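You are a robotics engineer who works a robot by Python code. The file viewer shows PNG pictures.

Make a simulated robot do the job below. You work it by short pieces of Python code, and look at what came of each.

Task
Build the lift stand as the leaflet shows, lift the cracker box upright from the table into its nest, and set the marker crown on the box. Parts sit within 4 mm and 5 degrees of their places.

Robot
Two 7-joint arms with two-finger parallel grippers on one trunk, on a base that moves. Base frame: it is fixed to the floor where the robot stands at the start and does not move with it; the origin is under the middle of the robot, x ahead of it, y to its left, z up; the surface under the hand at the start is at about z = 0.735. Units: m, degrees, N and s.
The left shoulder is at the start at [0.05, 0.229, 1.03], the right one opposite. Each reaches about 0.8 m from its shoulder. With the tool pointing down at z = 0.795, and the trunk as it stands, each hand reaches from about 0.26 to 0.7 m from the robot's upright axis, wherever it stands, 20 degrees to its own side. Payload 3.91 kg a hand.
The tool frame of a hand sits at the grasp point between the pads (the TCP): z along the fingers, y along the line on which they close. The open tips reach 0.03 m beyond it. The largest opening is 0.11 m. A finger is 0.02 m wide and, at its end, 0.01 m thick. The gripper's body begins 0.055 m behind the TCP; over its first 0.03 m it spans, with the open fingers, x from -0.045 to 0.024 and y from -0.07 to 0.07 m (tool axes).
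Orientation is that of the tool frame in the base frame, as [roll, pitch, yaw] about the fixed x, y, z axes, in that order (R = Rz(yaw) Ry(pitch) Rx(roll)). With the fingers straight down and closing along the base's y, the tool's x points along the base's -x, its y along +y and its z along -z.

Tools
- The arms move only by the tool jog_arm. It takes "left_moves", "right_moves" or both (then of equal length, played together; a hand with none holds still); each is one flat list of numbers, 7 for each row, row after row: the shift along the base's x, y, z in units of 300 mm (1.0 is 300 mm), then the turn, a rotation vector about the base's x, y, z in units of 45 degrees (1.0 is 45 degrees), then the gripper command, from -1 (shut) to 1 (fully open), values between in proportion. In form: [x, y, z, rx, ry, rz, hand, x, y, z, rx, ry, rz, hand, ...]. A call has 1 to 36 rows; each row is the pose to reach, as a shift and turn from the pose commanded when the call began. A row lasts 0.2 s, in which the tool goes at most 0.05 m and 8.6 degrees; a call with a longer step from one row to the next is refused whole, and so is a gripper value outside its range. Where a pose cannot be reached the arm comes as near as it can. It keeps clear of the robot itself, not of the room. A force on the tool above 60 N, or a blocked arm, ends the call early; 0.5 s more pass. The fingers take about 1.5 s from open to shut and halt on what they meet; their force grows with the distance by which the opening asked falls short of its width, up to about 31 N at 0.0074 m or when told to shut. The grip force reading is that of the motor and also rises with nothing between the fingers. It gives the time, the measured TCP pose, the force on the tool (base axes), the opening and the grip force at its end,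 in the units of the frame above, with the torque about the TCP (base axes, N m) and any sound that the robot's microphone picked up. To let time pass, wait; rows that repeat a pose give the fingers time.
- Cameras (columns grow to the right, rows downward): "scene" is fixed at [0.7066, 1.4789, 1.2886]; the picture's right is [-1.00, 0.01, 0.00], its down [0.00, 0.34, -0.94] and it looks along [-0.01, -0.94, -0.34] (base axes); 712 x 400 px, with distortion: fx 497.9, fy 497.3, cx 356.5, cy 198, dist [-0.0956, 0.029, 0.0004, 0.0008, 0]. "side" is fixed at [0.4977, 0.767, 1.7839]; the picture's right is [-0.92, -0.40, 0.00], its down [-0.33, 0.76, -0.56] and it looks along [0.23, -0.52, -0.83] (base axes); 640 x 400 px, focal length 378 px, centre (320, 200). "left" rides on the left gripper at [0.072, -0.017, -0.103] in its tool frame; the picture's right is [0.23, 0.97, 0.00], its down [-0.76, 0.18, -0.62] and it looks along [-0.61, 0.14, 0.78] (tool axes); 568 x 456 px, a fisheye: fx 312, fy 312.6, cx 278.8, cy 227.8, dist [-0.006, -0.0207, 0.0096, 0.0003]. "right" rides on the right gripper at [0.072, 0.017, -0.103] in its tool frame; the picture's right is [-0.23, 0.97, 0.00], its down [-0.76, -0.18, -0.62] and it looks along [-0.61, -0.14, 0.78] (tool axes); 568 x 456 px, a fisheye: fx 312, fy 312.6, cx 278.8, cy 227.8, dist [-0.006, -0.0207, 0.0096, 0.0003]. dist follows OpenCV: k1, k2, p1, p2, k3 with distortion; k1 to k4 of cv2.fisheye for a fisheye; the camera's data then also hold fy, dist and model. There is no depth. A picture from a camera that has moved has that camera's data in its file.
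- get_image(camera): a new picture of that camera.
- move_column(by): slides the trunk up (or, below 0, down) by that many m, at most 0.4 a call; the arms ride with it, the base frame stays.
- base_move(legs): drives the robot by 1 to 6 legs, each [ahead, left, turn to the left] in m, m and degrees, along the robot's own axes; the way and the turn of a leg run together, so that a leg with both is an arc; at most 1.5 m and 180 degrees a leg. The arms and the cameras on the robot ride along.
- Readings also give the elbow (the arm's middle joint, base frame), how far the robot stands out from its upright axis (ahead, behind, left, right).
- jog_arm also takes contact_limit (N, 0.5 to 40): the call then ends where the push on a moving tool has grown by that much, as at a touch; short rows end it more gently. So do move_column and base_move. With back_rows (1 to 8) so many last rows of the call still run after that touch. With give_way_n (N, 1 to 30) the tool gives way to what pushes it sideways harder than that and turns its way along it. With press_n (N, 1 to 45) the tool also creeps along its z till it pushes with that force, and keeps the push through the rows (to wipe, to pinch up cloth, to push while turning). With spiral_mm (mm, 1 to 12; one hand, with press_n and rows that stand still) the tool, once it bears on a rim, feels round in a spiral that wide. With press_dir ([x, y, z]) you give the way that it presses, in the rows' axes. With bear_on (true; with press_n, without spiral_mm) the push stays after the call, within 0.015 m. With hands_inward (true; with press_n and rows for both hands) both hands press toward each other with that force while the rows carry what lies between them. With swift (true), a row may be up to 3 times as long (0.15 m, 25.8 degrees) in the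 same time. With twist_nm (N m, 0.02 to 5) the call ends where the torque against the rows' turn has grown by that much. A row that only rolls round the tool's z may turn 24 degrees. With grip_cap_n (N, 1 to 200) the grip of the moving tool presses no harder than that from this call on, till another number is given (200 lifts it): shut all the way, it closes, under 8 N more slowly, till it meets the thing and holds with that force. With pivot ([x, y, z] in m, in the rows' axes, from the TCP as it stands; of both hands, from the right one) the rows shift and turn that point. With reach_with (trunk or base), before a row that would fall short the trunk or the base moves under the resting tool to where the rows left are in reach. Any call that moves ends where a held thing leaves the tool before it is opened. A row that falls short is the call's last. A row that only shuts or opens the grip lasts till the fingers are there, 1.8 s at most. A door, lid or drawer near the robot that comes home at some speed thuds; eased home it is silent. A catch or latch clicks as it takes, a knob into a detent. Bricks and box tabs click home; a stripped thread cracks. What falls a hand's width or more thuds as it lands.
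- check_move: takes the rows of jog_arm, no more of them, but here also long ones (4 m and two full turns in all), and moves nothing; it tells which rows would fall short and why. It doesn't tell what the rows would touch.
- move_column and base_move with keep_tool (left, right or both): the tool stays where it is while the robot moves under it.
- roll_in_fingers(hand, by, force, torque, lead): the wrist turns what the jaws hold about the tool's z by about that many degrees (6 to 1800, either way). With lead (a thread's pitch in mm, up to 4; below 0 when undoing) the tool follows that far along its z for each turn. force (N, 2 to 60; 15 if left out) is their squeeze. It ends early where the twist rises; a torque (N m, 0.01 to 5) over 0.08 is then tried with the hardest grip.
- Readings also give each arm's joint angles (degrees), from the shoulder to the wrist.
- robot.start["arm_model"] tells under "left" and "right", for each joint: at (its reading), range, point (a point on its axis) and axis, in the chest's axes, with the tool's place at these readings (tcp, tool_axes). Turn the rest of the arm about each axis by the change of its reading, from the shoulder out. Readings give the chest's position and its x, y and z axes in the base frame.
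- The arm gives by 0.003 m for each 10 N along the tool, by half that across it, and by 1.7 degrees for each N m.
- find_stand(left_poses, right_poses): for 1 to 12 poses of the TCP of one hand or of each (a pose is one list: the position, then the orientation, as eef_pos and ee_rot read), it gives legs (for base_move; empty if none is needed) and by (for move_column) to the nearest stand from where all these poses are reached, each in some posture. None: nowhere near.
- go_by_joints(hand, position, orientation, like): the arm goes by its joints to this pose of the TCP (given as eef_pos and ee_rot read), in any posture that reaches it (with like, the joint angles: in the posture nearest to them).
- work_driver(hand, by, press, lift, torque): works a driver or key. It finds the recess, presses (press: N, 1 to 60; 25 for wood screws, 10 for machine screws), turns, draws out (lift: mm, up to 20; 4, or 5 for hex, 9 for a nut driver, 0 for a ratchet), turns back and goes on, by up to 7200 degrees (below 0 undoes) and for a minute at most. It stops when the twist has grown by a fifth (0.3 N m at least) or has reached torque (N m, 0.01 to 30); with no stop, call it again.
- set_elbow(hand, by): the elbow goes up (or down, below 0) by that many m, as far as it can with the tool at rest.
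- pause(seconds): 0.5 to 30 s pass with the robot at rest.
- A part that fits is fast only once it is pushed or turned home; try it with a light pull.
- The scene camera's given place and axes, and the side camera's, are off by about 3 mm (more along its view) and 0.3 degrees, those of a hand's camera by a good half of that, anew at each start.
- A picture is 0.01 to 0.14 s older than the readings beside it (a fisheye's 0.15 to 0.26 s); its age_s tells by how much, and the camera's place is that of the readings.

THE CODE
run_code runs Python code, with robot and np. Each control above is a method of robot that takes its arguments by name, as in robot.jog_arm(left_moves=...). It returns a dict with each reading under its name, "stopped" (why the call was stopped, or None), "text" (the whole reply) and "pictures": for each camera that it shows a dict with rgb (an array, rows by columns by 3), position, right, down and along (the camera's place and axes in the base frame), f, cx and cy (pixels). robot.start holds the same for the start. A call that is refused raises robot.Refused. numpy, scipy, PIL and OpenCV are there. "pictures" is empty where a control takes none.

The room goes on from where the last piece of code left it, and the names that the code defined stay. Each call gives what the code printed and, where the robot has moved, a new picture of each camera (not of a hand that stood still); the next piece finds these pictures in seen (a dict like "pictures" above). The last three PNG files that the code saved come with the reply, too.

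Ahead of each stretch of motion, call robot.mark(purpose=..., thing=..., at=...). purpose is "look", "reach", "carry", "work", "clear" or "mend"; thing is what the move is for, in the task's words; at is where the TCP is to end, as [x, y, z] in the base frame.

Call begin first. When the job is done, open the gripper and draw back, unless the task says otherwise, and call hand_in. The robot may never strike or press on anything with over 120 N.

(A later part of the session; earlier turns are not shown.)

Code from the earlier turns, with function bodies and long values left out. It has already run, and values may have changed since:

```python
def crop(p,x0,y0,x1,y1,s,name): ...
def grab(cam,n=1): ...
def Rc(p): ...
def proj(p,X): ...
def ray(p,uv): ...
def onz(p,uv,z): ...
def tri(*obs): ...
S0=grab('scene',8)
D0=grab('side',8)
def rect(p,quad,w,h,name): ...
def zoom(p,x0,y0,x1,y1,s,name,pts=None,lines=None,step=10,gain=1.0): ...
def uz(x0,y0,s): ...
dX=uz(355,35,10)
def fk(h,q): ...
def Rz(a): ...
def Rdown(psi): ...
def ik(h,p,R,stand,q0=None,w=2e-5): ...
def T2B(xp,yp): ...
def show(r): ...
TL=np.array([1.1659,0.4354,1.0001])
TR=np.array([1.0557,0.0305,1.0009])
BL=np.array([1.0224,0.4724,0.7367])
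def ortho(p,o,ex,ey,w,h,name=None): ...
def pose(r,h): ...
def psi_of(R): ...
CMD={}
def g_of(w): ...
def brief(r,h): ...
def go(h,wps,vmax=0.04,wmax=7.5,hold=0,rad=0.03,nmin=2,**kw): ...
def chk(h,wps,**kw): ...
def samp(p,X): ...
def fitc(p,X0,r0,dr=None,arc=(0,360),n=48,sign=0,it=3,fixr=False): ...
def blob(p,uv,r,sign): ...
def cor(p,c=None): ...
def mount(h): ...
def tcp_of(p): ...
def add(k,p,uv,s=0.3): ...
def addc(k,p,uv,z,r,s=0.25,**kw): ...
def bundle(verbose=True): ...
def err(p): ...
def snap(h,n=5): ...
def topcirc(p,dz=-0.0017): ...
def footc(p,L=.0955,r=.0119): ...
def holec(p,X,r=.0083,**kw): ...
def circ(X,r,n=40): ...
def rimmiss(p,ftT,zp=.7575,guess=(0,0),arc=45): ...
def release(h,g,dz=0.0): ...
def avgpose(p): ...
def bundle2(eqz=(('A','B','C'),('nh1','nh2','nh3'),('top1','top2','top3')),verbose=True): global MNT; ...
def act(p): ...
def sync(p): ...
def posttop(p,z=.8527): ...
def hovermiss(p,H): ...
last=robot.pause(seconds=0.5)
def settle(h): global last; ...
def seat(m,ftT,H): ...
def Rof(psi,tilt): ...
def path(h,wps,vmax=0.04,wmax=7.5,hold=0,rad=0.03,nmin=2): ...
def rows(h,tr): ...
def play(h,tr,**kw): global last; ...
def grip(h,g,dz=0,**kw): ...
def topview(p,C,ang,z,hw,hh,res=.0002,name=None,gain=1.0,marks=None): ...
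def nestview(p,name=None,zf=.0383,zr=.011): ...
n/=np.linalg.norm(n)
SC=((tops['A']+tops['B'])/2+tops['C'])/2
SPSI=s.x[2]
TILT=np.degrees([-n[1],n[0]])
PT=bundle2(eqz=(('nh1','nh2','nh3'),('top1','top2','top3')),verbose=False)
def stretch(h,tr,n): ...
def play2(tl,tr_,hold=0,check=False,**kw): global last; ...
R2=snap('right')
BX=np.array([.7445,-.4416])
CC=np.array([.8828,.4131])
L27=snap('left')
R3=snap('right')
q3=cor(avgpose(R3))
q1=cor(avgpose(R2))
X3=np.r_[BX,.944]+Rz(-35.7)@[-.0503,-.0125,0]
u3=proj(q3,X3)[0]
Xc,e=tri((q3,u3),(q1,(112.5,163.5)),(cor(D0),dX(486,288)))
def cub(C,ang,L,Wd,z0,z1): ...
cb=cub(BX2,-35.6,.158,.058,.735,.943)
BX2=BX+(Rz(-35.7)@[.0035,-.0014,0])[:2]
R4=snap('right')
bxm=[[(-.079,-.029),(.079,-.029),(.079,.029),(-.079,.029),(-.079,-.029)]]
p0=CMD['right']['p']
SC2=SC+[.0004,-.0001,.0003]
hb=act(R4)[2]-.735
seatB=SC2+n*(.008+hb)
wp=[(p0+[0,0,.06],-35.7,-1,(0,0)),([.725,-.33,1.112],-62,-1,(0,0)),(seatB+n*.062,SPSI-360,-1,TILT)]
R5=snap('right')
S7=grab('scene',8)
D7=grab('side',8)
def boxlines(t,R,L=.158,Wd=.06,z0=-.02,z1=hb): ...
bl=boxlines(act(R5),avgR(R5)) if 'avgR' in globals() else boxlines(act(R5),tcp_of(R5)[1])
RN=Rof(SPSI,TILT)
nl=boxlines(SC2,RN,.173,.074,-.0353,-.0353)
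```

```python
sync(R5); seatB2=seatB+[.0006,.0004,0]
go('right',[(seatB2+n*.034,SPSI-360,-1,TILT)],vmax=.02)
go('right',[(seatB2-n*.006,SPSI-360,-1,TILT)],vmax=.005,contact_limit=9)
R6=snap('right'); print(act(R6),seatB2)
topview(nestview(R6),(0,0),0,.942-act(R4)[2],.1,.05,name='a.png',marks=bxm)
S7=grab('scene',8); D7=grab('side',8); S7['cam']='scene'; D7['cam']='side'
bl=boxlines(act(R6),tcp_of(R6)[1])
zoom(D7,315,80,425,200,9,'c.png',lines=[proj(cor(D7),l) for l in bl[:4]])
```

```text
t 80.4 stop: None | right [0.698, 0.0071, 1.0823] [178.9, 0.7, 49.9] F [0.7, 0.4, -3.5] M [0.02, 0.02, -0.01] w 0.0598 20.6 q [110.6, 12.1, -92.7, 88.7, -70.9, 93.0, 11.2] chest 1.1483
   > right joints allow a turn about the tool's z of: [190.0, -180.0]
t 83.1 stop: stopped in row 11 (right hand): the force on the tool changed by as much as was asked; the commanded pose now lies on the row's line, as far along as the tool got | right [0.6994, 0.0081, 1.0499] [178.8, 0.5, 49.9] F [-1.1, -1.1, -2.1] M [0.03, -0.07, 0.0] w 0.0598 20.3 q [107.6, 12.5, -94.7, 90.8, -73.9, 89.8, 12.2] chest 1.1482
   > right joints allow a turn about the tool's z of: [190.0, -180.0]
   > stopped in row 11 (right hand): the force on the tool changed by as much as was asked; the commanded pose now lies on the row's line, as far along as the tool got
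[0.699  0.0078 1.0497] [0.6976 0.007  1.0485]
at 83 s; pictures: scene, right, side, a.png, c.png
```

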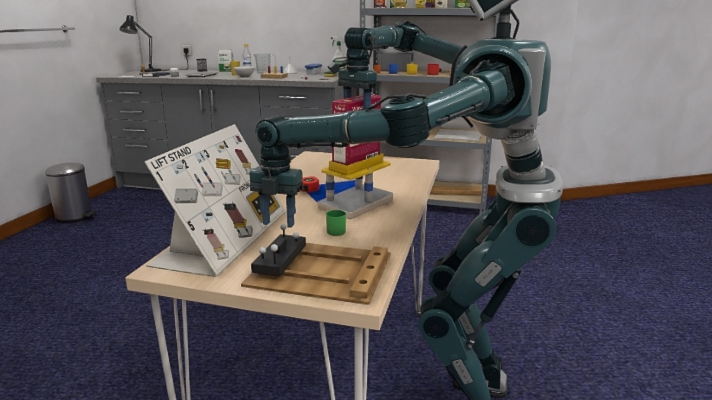

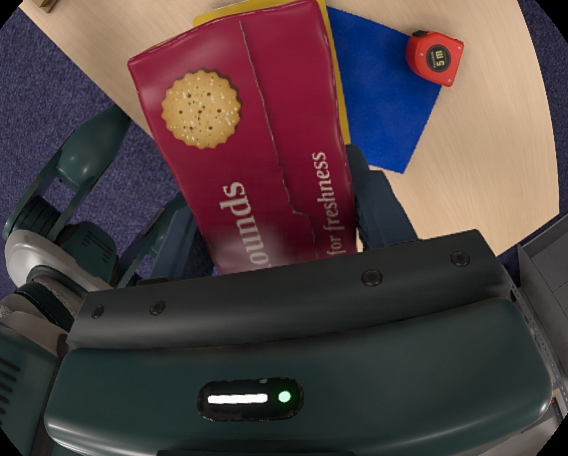

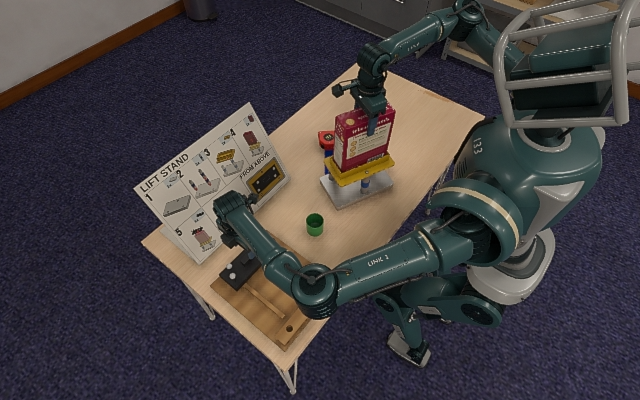

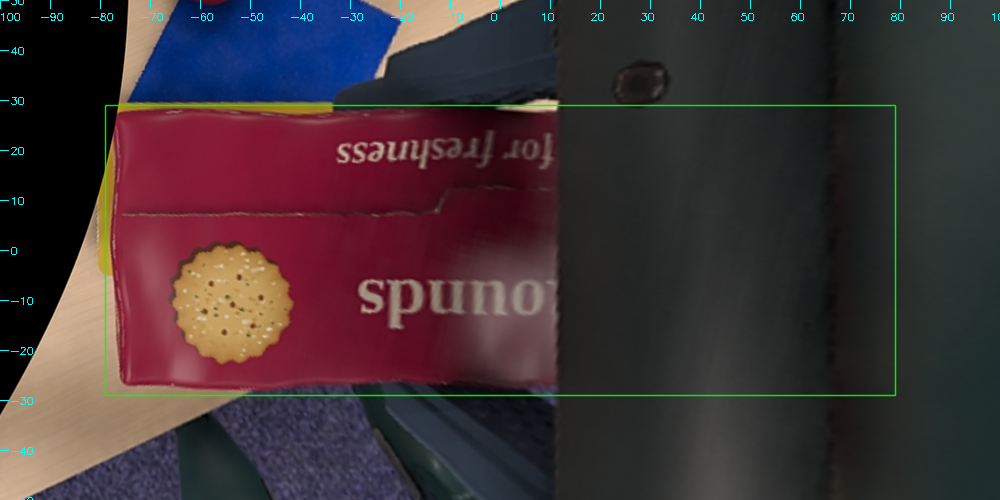

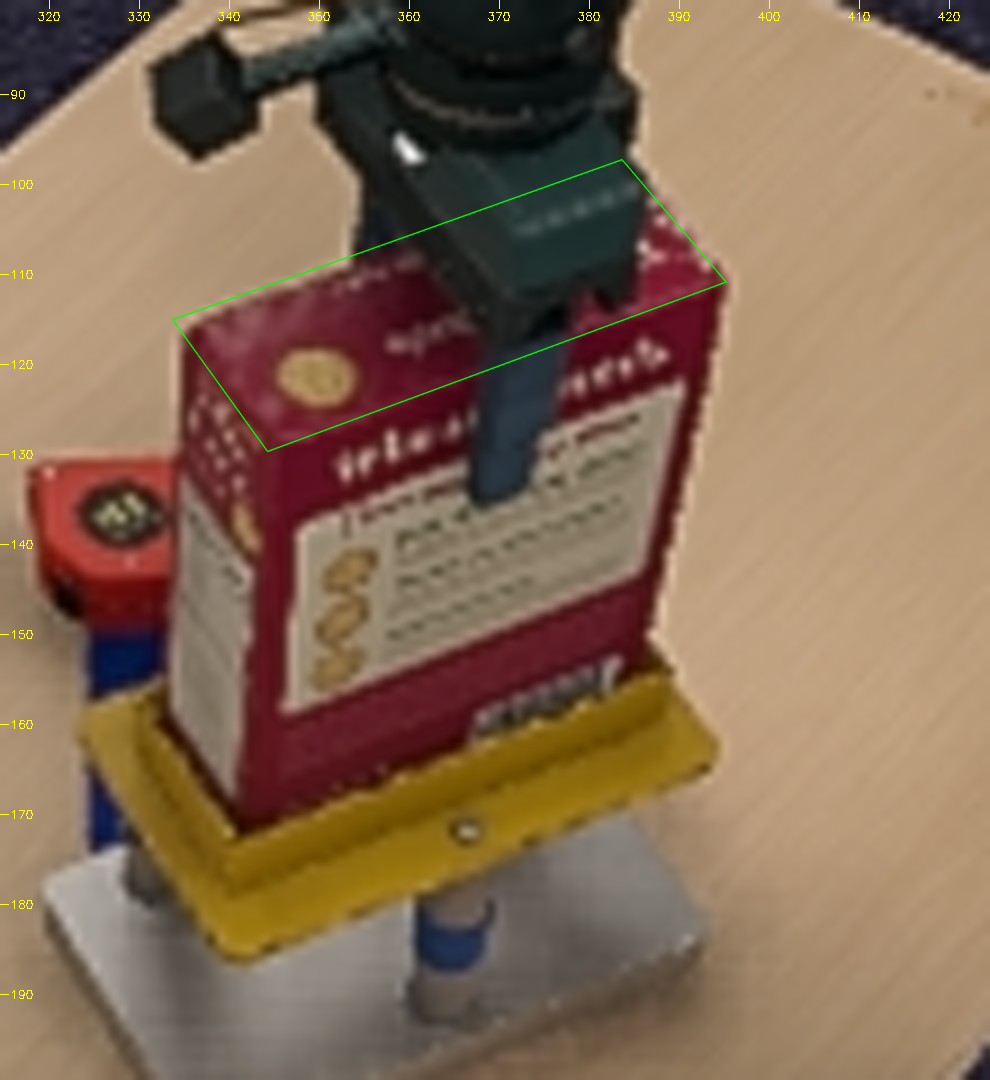

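```python
robot.mark(purpose='clear',thing='cracker box',at=list(seatB2+n*.08))
grip('right',g_of(.088))
assert last['right_gripper_width']>.08
R7=snap('right'); sync(R7)
L28=snap('left'); print(act(L28),CMD['left']['p'])
CC2=CC+(Rz(74.8)@[.0007,-.0004,0])[:2]
tl=path('left',[([*CC2,.807],74.8,g_of(.042))],vmax=.025)
tr_=path('right',[(CMD['right']['p']+n*.08,SPSI-360,g_of(.088),TILT)],vmax=.03)
robot.mark(purpose='reach',thing='marker crown',at=[*CC2,.807])
play2(tl,tr_,hold=1)
grip('left',-1)
R8=snap('right'); L29=snap('left'); print(act(L29),act(R8))
BT=SC2+n*(.008+.207)
topview(cor(avgpose(R8)),BT,SPSI,BT[2],.1,.05,name='a.png',marks=bxm)
crm=[[(-.0845,-.034),(.0845,-.034),(.0845,.034),(-.0845,.034),(-.0845,-.034)]]
zc=.774-act(L29)[2]
topview(nestview(L29),(0,0),0,zc,.1,.05,name='b.png',gain=1.8,marks=crm)
zoom(S0,240,215,320,290,12,'c.png',gain=1.8,lines=[proj(cor(S0),l) for l in cub(CC2,74.8,.169,.068,.754,.774)])
```

```text
t 83.9 stop: None | right [0.6985, 0.0093, 1.0513] [178.8, 0.5, 49.9] F [-0.8, -0.1, -0.1] M [-0.03, -0.02, 0.01] w 0.0884 0.0 q [107.6, 12.4, -94.6, 90.7, -73.9, 89.8, 12.2] chest 1.1484
   > right joints allow a turn about the tool's z of: [190.0, -180.0]
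[0.8827 0.4129 0.8697] [0.8827 0.4129 0.8694]
5 every row is in reach
t 85.5 stop: None | left [0.8829, 0.4128, 0.8075] [-179.8, 0.0, -105.1] F [-0.7, 0.5, -0.3] M [-0.03, -0.03, -0.02] w 0.0421 0.0 q [66.7, 58.8, -82.3, 69.7, -97.1, 74.2, -78.8] chest 1.1484
   > left joints allow a turn about the tool's z of: [90.0, -250.0]
   > right joints allow a turn about the tool's z of: [200.0, -180.0]
t 85.5 stop: None | right [0.6983, 0.0098, 1.1303] [178.9, 0.5, 50.0] F [-0.7, 0.0, -0.5] M [-0.01, -0.01, -0.01] w 0.0884 0.2 q [114.0, 10.7, -89.3, 83.9, -68.0, 98.1, 9.5] chest 1.1484
   > left joints allow a turn about the tool's z of: [90.0, -250.0]
   > right joints allow a turn about the tool's z of: [200.0, -180.0]
t 86.3 stop: None | left [0.8829, 0.4128, 0.8077] [-179.8, 0.0, -105.1] F [-0.1, 0.0, -0.4] M [-0.02, -0.05, 0.0] w 0.0172 31.3 q [66.7, 58.9, -82.2, 69.7, -97.1, 74.2, -78.8] chest 1.1484
   > left joints allow a turn about the tool's z of: [90.0, -250.0]
[0.8829 0.4124 0.8078] [0.6988 0.0099 1.1293]
at 86 s; pictures: scene, right, left, side, a.png, b.png, c.png
```

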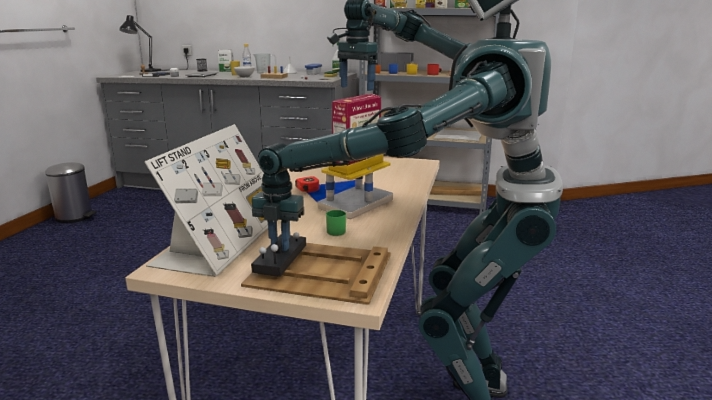

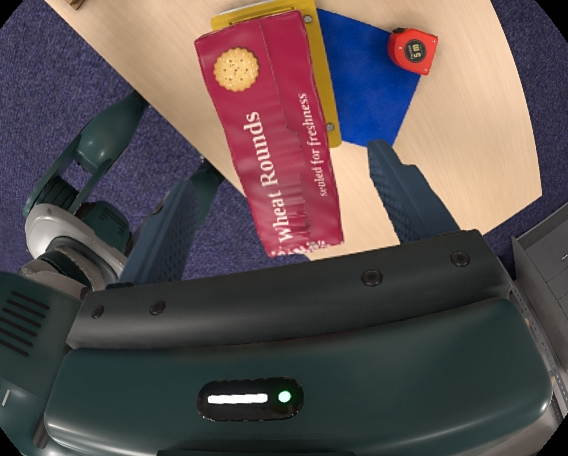

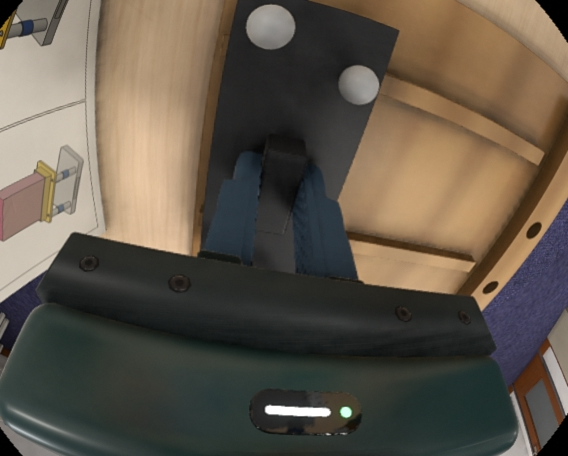

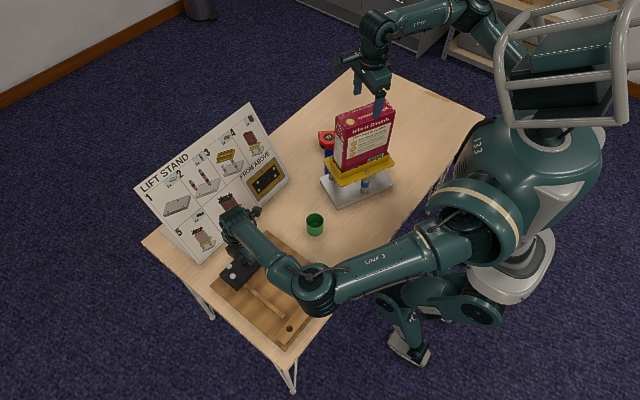

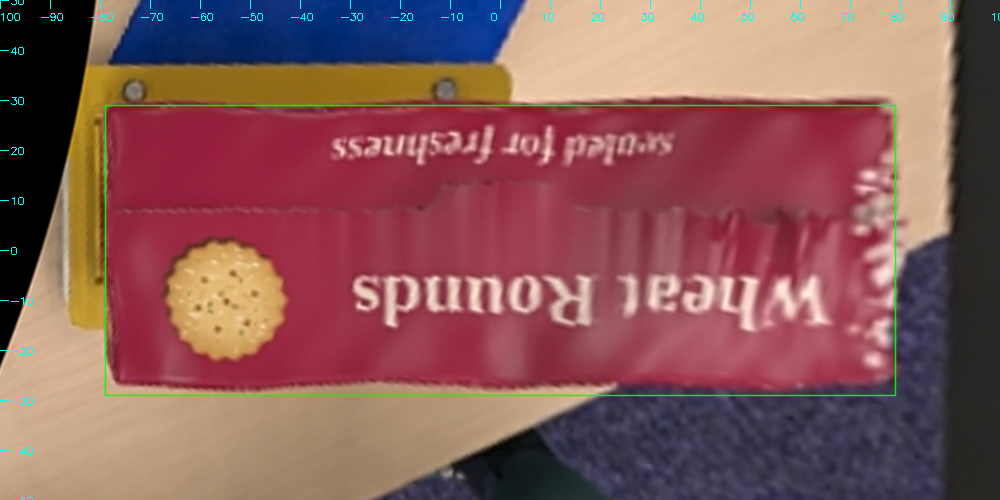

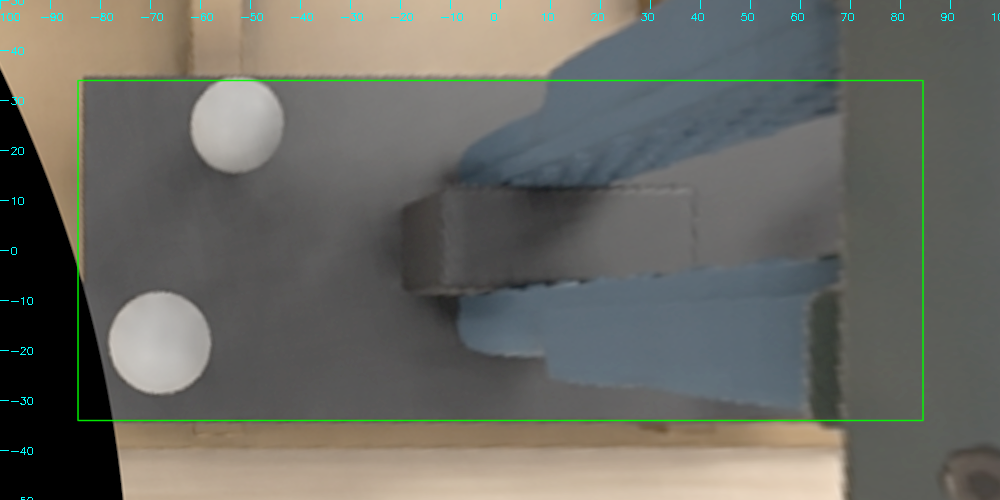

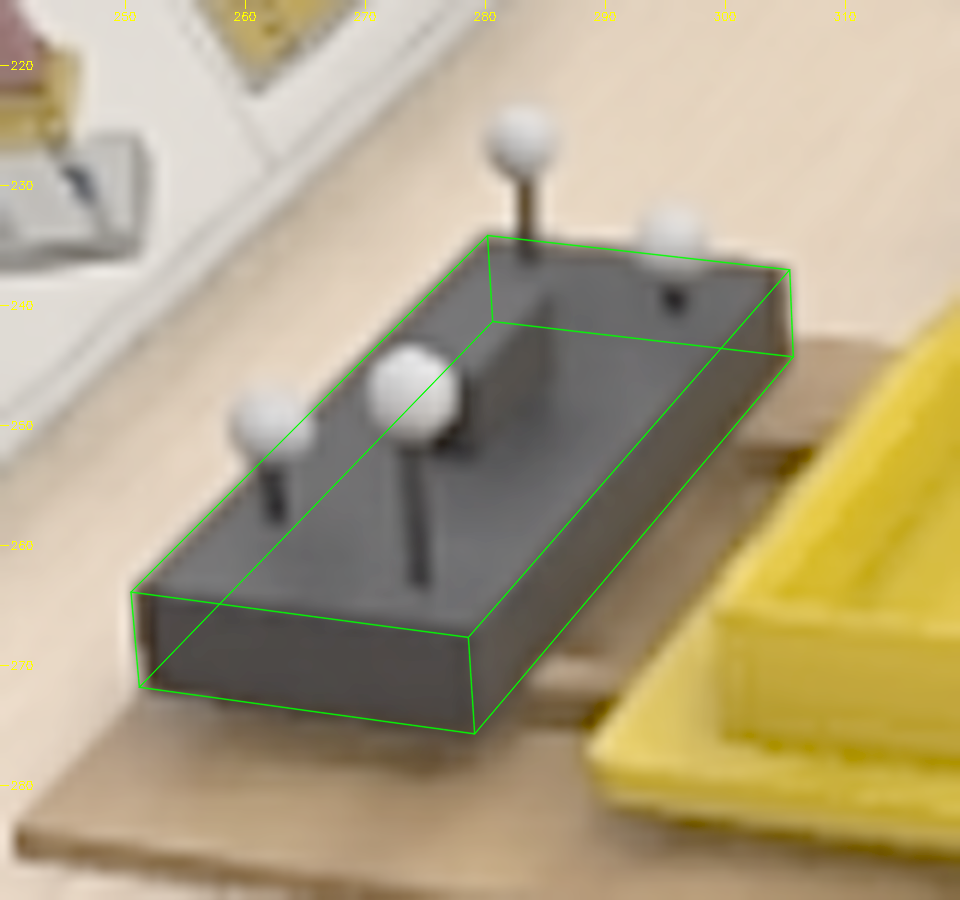

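```python
sync(L29); sync(R8)
RS=Rz(SPSI); BTc=BT+RS@[-.0004,.0008,0]
seatC=BTc+n*(.0015+.005+.0338)-RS@[.0006,.0003,0]; print(BTc,seatC)
p0=CMD['left']['p']; CPSI=SPSI+.1
tl=path('left',[(p0+[0,0,.08],74.8,-1,(0,0)),([.79,.29,1.155],140,-1,(0,0)),(seatC+n*.042,CPSI,-1,TILT)],rad=.05)
pr=CMD['right']['p']; PR=np.array([.64,-.32,1.13])
tr0=path('right',[(PR,SPSI-360,g_of(.088),(0,0))])
tr_=np.vstack([tr0]+[tr0[-1:]]*(len(tl)-len(tr0)))
robot.mark(purpose='carry',thing='marker crown onto the cracker box',at=list(seatC))
play2(tl,tr_,hold=2)
L30=snap('left'); print(act(L30)-CMD['left']['p'],psi_of(tcp_of(L30)[1]))
topview(nestview(L30),(0,0),0,zc,.1,.05,name='a.png',gain=1.8,marks=crm)
S8=grab('scene',8); D8=grab('side',8); S8['cam']='scene'; D8['cam']='side'
cl=boxlines(act(L30),tcp_of(L30)[1],.169,.068,.0338,.0548); bt=boxlines(BTc,RN,.158,.06,0,.18)
zoom(S8,315,60,400,130,13,'b.png',lines=[proj(cor(S8),l) for l in cl+bt],gain=1.4)
zoom(D8,320,85,410,165,12,'c.png',lines=[proj(cor(D8),l) for l in cl+bt],gain=1.4)
```

```text
[0.6976 0.0068 1.0686] [0.6973 0.0084 1.1089]
25 every row is in reach
t 91.8 stop: None | left [0.6966, 0.0106, 1.1511] [178.9, 0.5, 50.0] F [0.1, -0.1, -1.6] M [-0.02, 0.0, 0.03] w 0.0173 30.8 q [124.9, 14.6, -100.3, 86.3, -56.8, 90.5, 134.3] chest 1.1488
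   > left joints allow a turn about the tool's z of: [310.0, -70.0]
   > right joints allow a turn about the tool's z of: [200.0, -140.0]
t 91.8 stop: None | right [0.6386, -0.3191, 1.1301] [-180.0, -0.2, 50.2] F [0.1, -0.1, 0.9] M [0.01, 0.03, 0.01] w 0.0884 0.1 q [114.0, 57.3, -91.7, 92.0, -75.8, 107.7, -28.5] chest 1.1488
   > left joints allow a turn about the tool's z of: [310.0, -70.0]
   > right joints allow a turn about the tool's z of: [200.0, -140.0]
[0.0004 0.0008 0.0002] -129.91185095645838
at 92 s; pictures: scene, right, left, side, a.png, b.png, c.png
```

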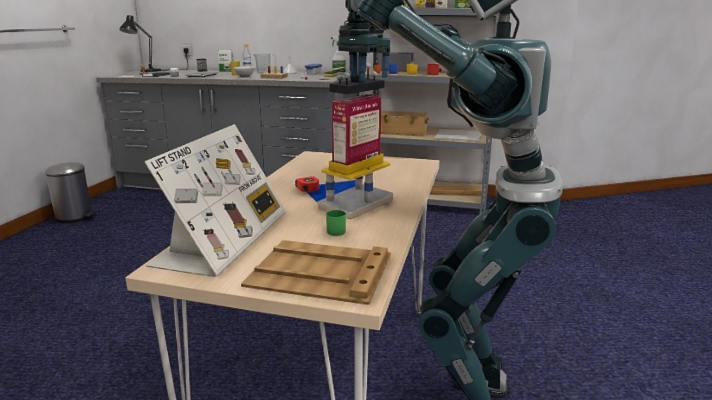

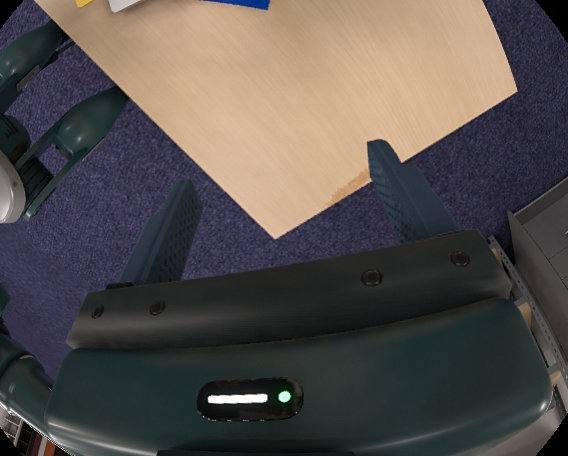

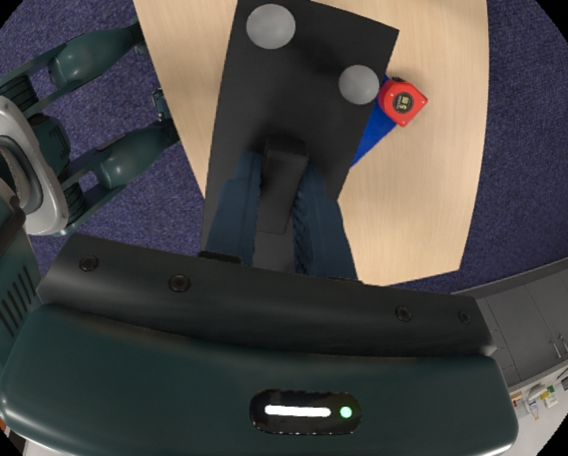

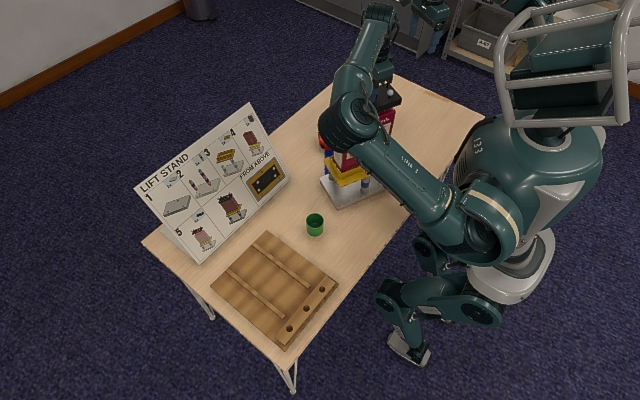

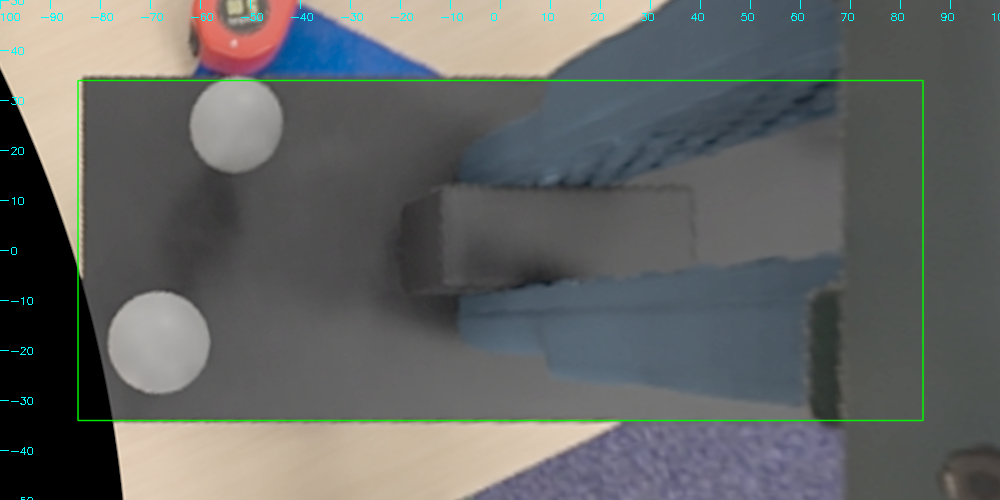

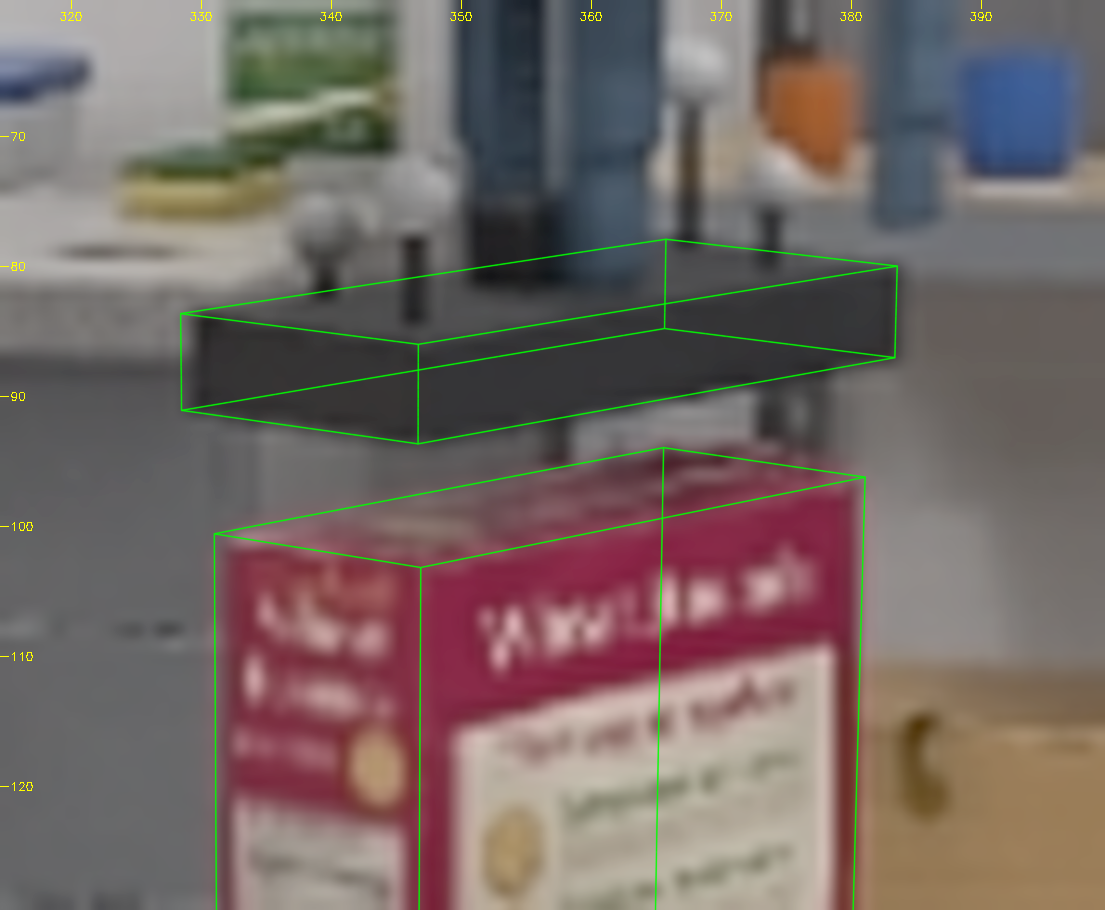

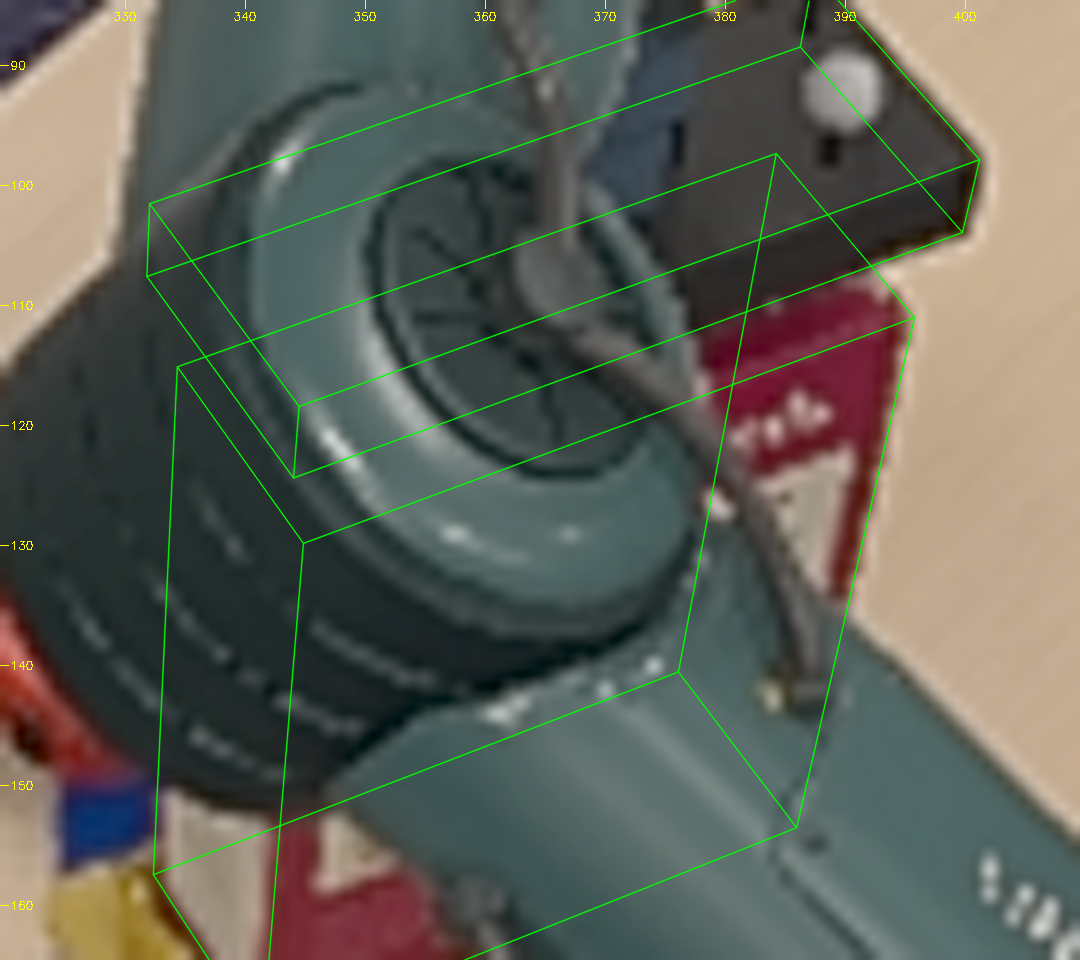

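```python
sync(L30); seatC2=seatC+[.0002,0,0]
go('left',[(seatC2+n*.023,CPSI,-1,TILT)],vmax=.015)
print(np.array(last['left_eef_pos'])-CMD['left']['p'])
go('left',[(seatC2-n*.008,CPSI,-1,TILT)],vmax=.004,contact_limit=6)
L31=snap('left'); print(act(L31),seatC2)
topview(nestview(L31),(0,0),0,zc,.1,.05,name='a.png',gain=1.8,marks=crm)
S8=grab('scene',8); S8['cam']='scene'
zoom(S8,305,65,405,222,7,'b.png',gain=1.3)
```

```text
t 92.9 stop: None | left [0.6976, 0.0087, 1.1314] [179.0, 0.7, 50.3] F [-0.5, -0.1, -0.9] M [-0.01, 0.02, -0.04] w 0.0173 30.9 q [123.4, 14.8, -101.4, 88.2, -58.2, 88.2, 135.5] chest 1.1488
   > left joints allow a turn about the tool's z of: [310.0, -70.0]
[ 0.0004 -0.0003 -0.0005]
t 95.4 stop: stopped in row 10 (left hand): the force on the tool changed by as much as was asked; the commanded pose now lies on the row's line, as far along as the tool got | left [0.6976, 0.0095, 1.1063] [178.9, 0.7, 50.3] F [0.2, 0.7, -0.6] M [-0.03, 0.01, -0.02] w 0.0173 30.7 q [121.4, 15.2, -102.7, 90.5, -60.2, 85.3, 136.6] chest 1.1487
   > left joints allow a turn about the tool's z of: [310.0, -70.0]
   > stopped in row 10 (left hand): the force on the tool changed by as much as was asked; the commanded pose now lies on the row's line, as far along as the tool got
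[0.6978 0.0089 1.1059] [0.6975 0.0084 1.1089]
at 95 s; pictures: scene, left, side, a.png, b.png
```

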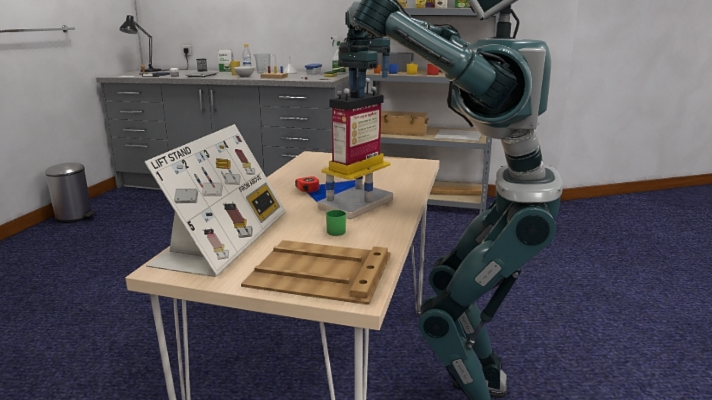

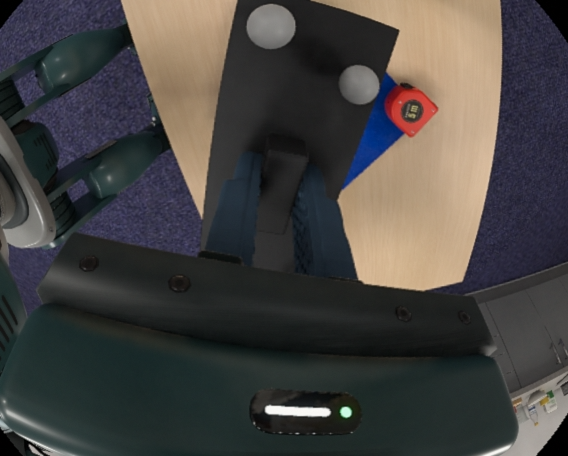

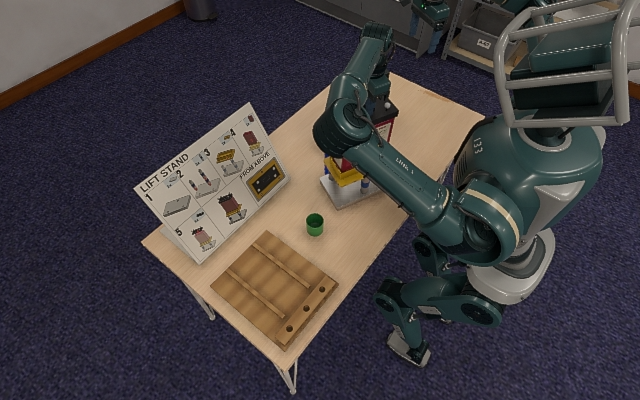

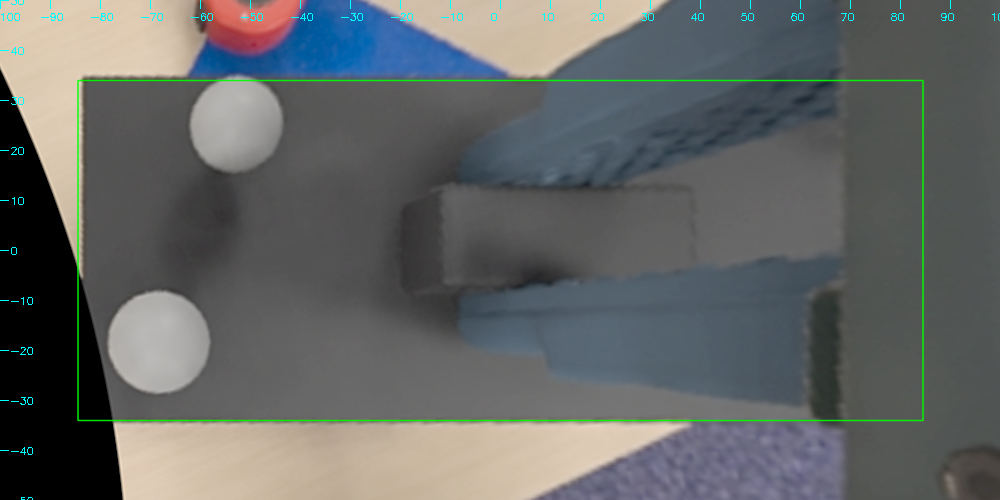

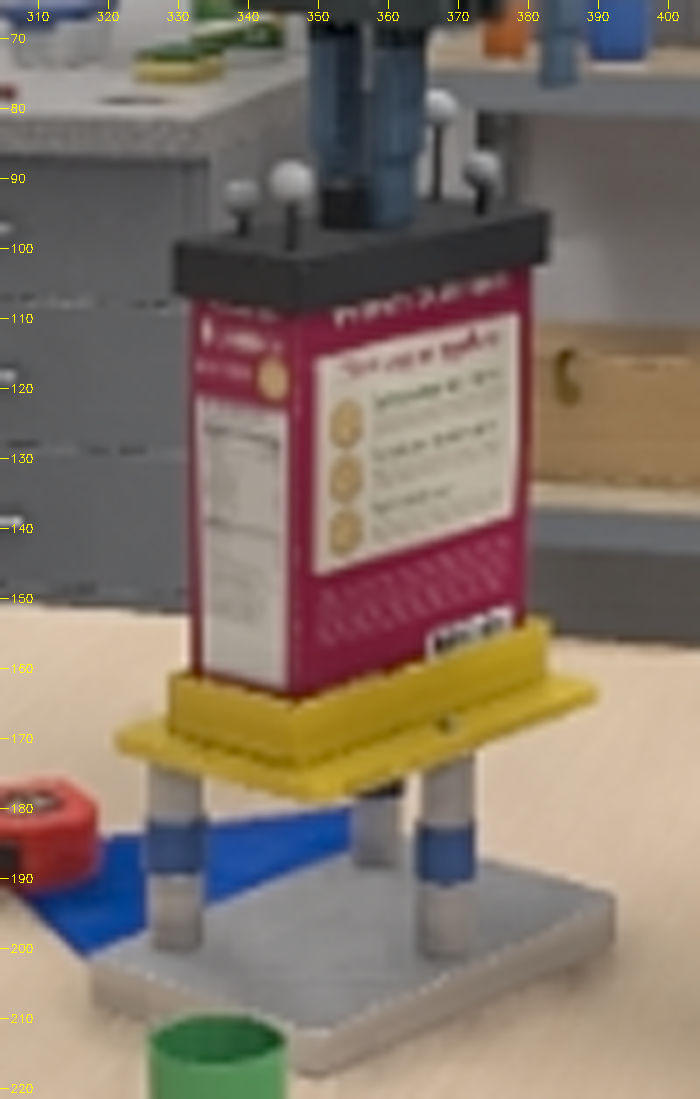

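```python
robot.mark(purpose='clear',thing='marker crown',at=[.62,.30,1.18])
grip('left',g_of(.04))
assert last['left_gripper_width']>.035
p0=CMD['left']['p']
wp=[(p0+n*.085,CPSI,g_of(.05),TILT),([.62,.30,1.18],CPSI-40,1,(0,0))]
chk('left',wp,rad=.02)
go('left',wp,rad=.02,hold=1)
last=robot.pause(seconds=2)
S9=grab('scene',8); D9=grab('side',8); S9['cam']='scene'; D9['cam']='side'
zoom(S9,290,65,405,240,6,'a.png',gain=1.3); zoom(D9,300,85,420,240,7,'b.png',gain=1.3)
```

```text
t 96.2 stop: None | left [0.697, 0.009, 1.1041] [178.9, 0.7, 50.3] F [-0.3, -0.9, -0.4] M [0.01, -0.01, -0.02] w 0.04 0.1 q [121.4, 15.2, -102.8, 90.6, -60.2, 85.3, 136.6] chest 1.1488
   > left joints allow a turn about the tool's z of: [310.0, -70.0]
12 every row is in reach
t 99.2 stop: None | left [0.6205, 0.298, 1.1806] [-179.9, 0.0, 10.2] F [0.8, 0.3, 0.5] M [-0.02, -0.01, -0.01] w 0.1078 0.0 q [131.7, 67.9, -87.1, 124.4, -51.1, 113.6, 90.6] chest 1.1491
   > left joints allow a turn about the tool's z of: [260.0, -90.0]
at 101 s; pictures: scene, left, side, a.png, b.png
```

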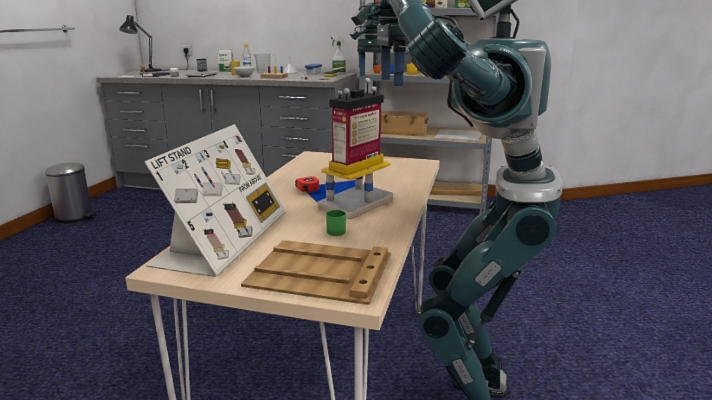

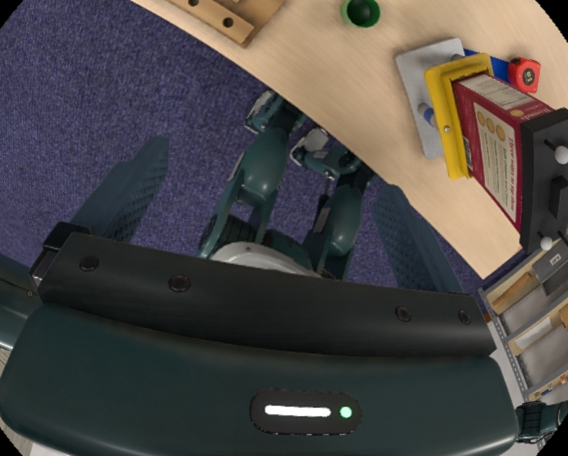

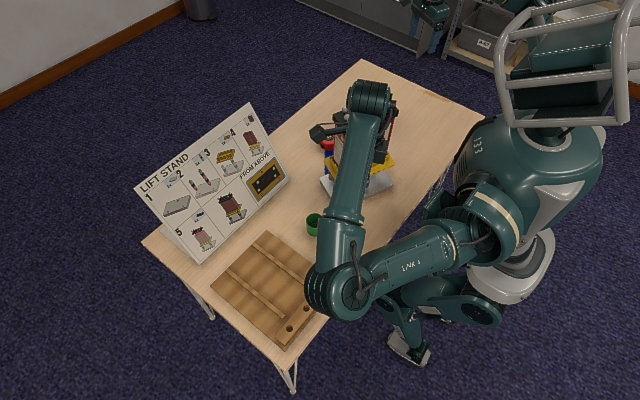

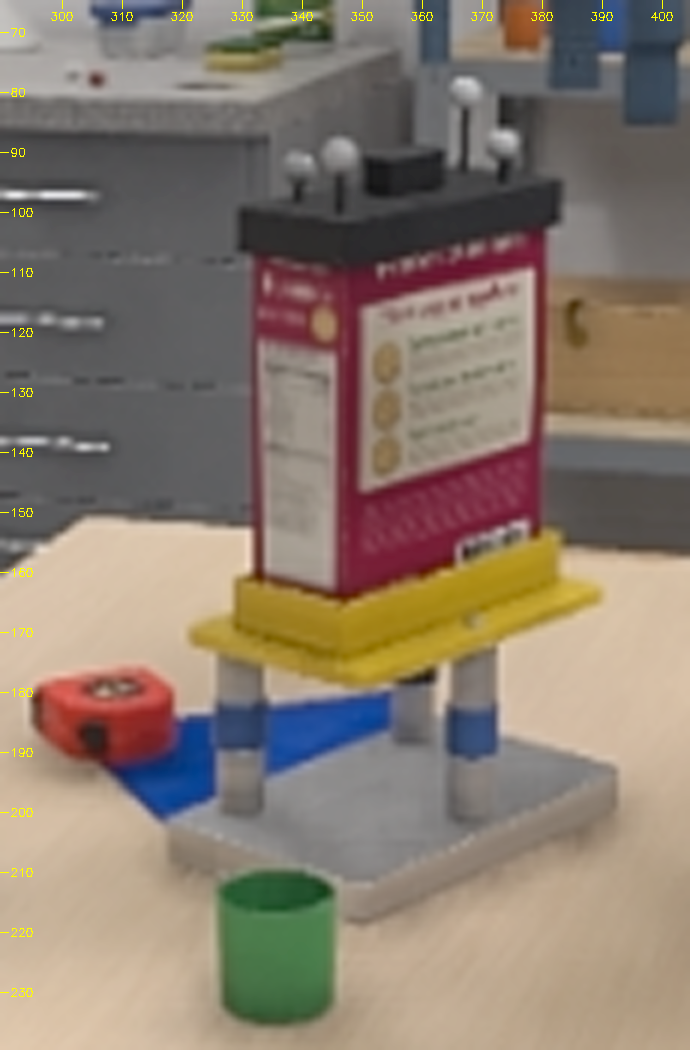

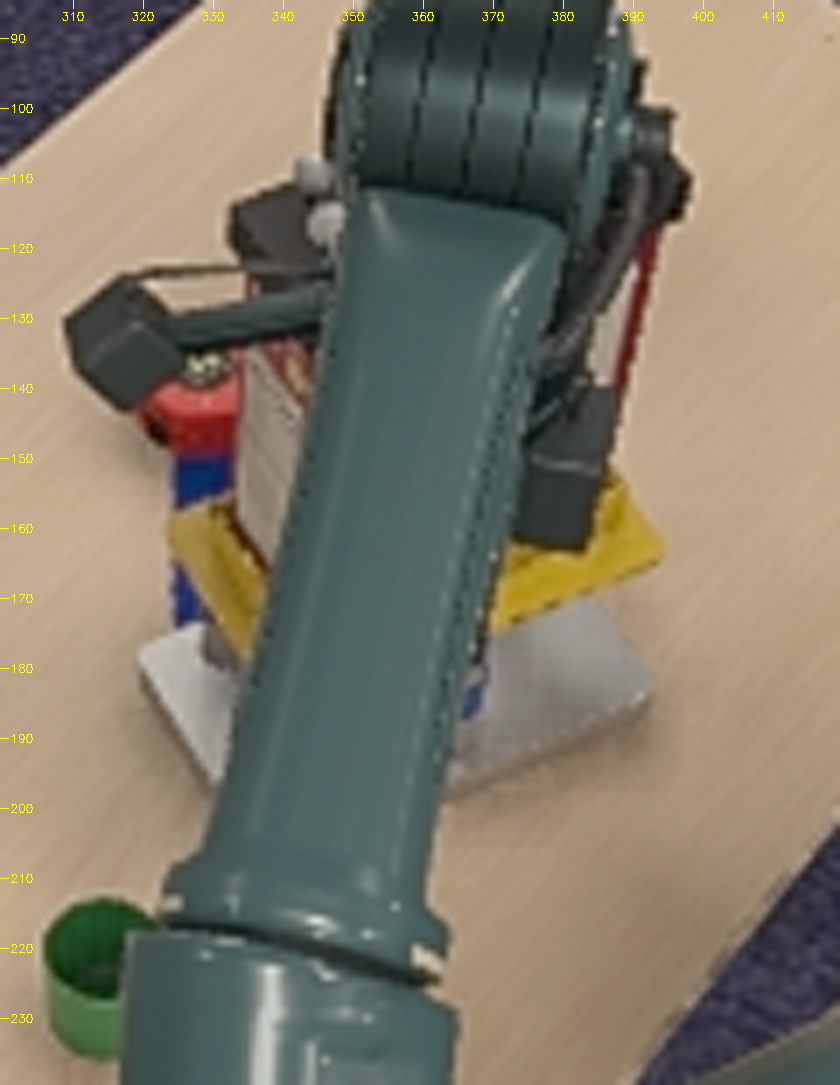

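```python
L32=snap('left'); qL=cor(avgpose(L32)); s9=uz(290,65,6); d9=uz(300,85,7)
Fs=RN@np.diag([-1,1,-1.])   # stand axes: x along the pair of posts, y toward the pair, z up
O=((PT['A']+PT['B'])/2+PT['C'])/2
for k,obs in {'b1':[(cor(S9),s9(340,154)),(cor(D9),d9(327,222)),(qL,(561,154))],'b2':[(cor(S9),s9(299,166)),(cor(D9),d9(315,176))],'b3':[(cor(S9),s9(503,143)),(qL,(545.5,243))]}.items():
    X,e=tri(*obs); print(k,'in stand',Fs.T@(X-O),'in crown',Rz(-74.8)@(PT[k]-np.r_[CC2,.774]),e)
X=ortho(cor(avgpose(L27)),(TL*.52+BL*.48),(TR-TL)/2000,(BL-TL)/1430,1300,760,'a.png')
zoom(L32,380,20,568,270,4,'b.png',gain=1.3)
for nm,a,b in (('cup',S0,S9),):
    print('cup',blob(a,(336,214),8,-1),blob(b,(336,214),8,-1))
```

```text
b1 in stand [-0.0716 -0.0179  0.3442] in crown [-0.0708 -0.0185  0.0285] [array([-0.33,  0.01]), array([0.07, 0.52]), array([0.74, 1.22])]
b2 in stand [-0.0576  0.0178  0.3328] in crown [-0.0572  0.0197  0.0168] [array([0.25, 0.1 ]), array([-0.24, -0.16])]
b3 in stand [ 0.0497 -0.0199  0.336 ] in crown [ 0.0512 -0.0193  0.0205] [array([-0.26,  0.05]), array([-0.36,  0.57])]
cup [335.2995 213.7249] [335.5106 213.2644]
at 101 s; pictures: a.png, b.png
```

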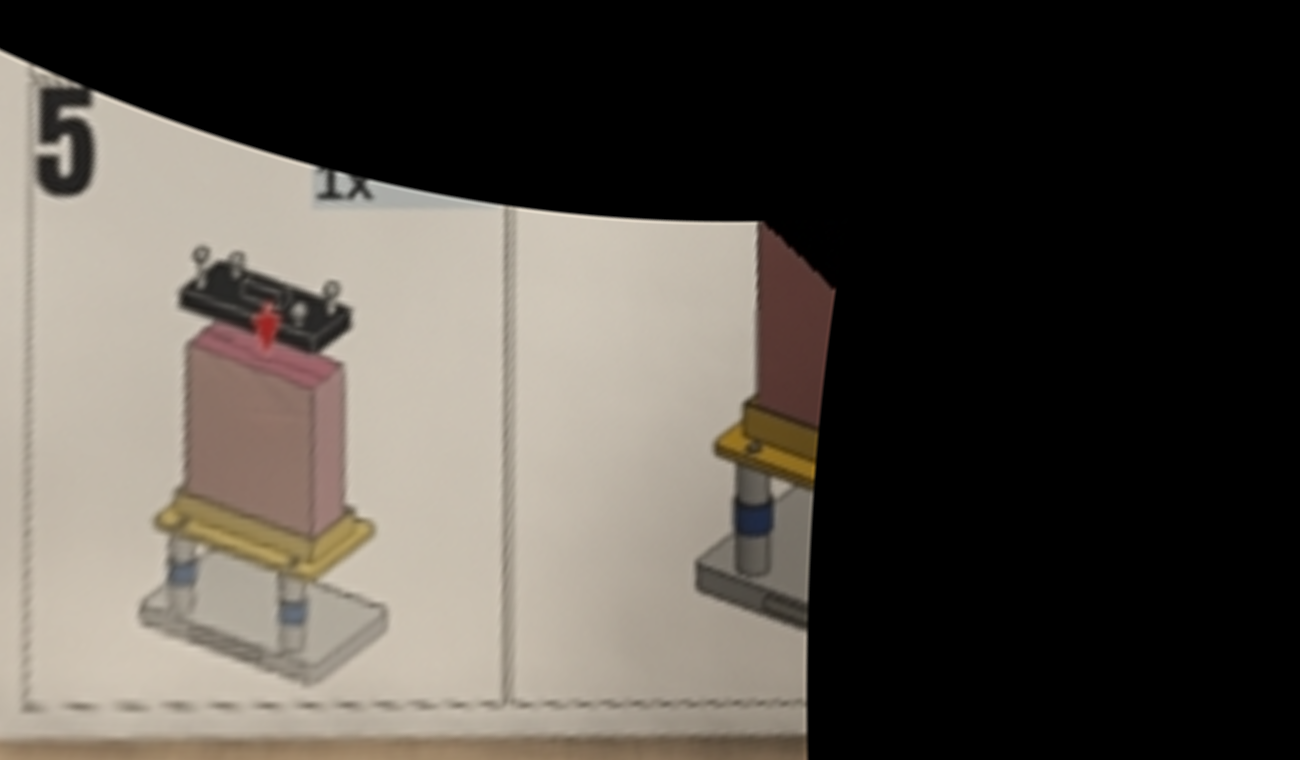

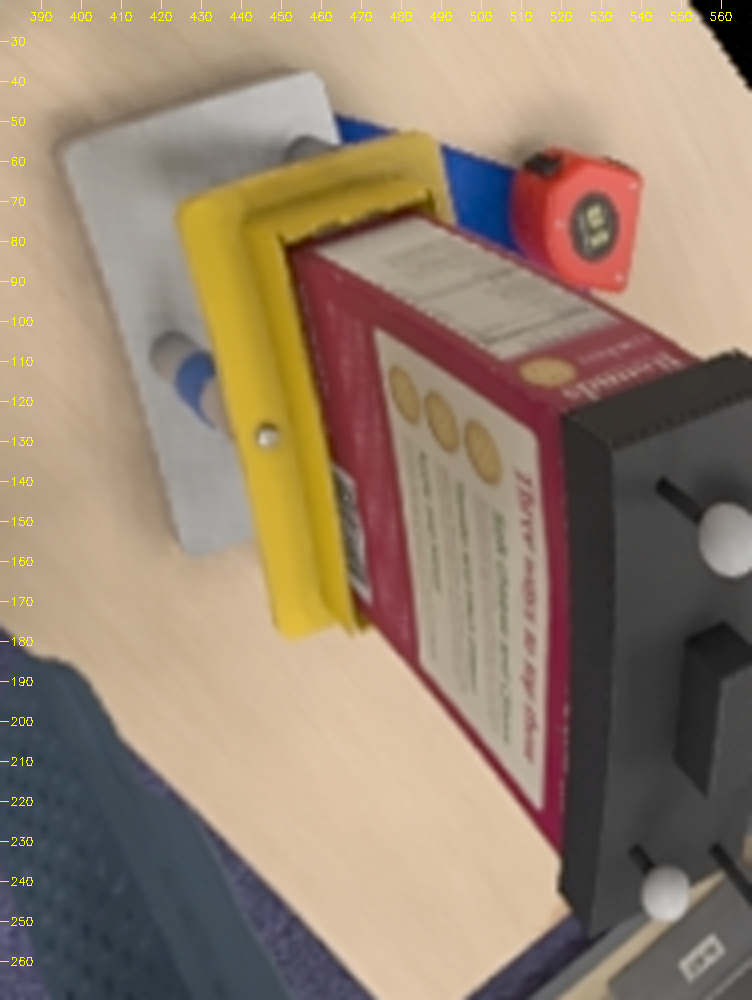

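Request:
hand_in()

```text
Handed in.
```

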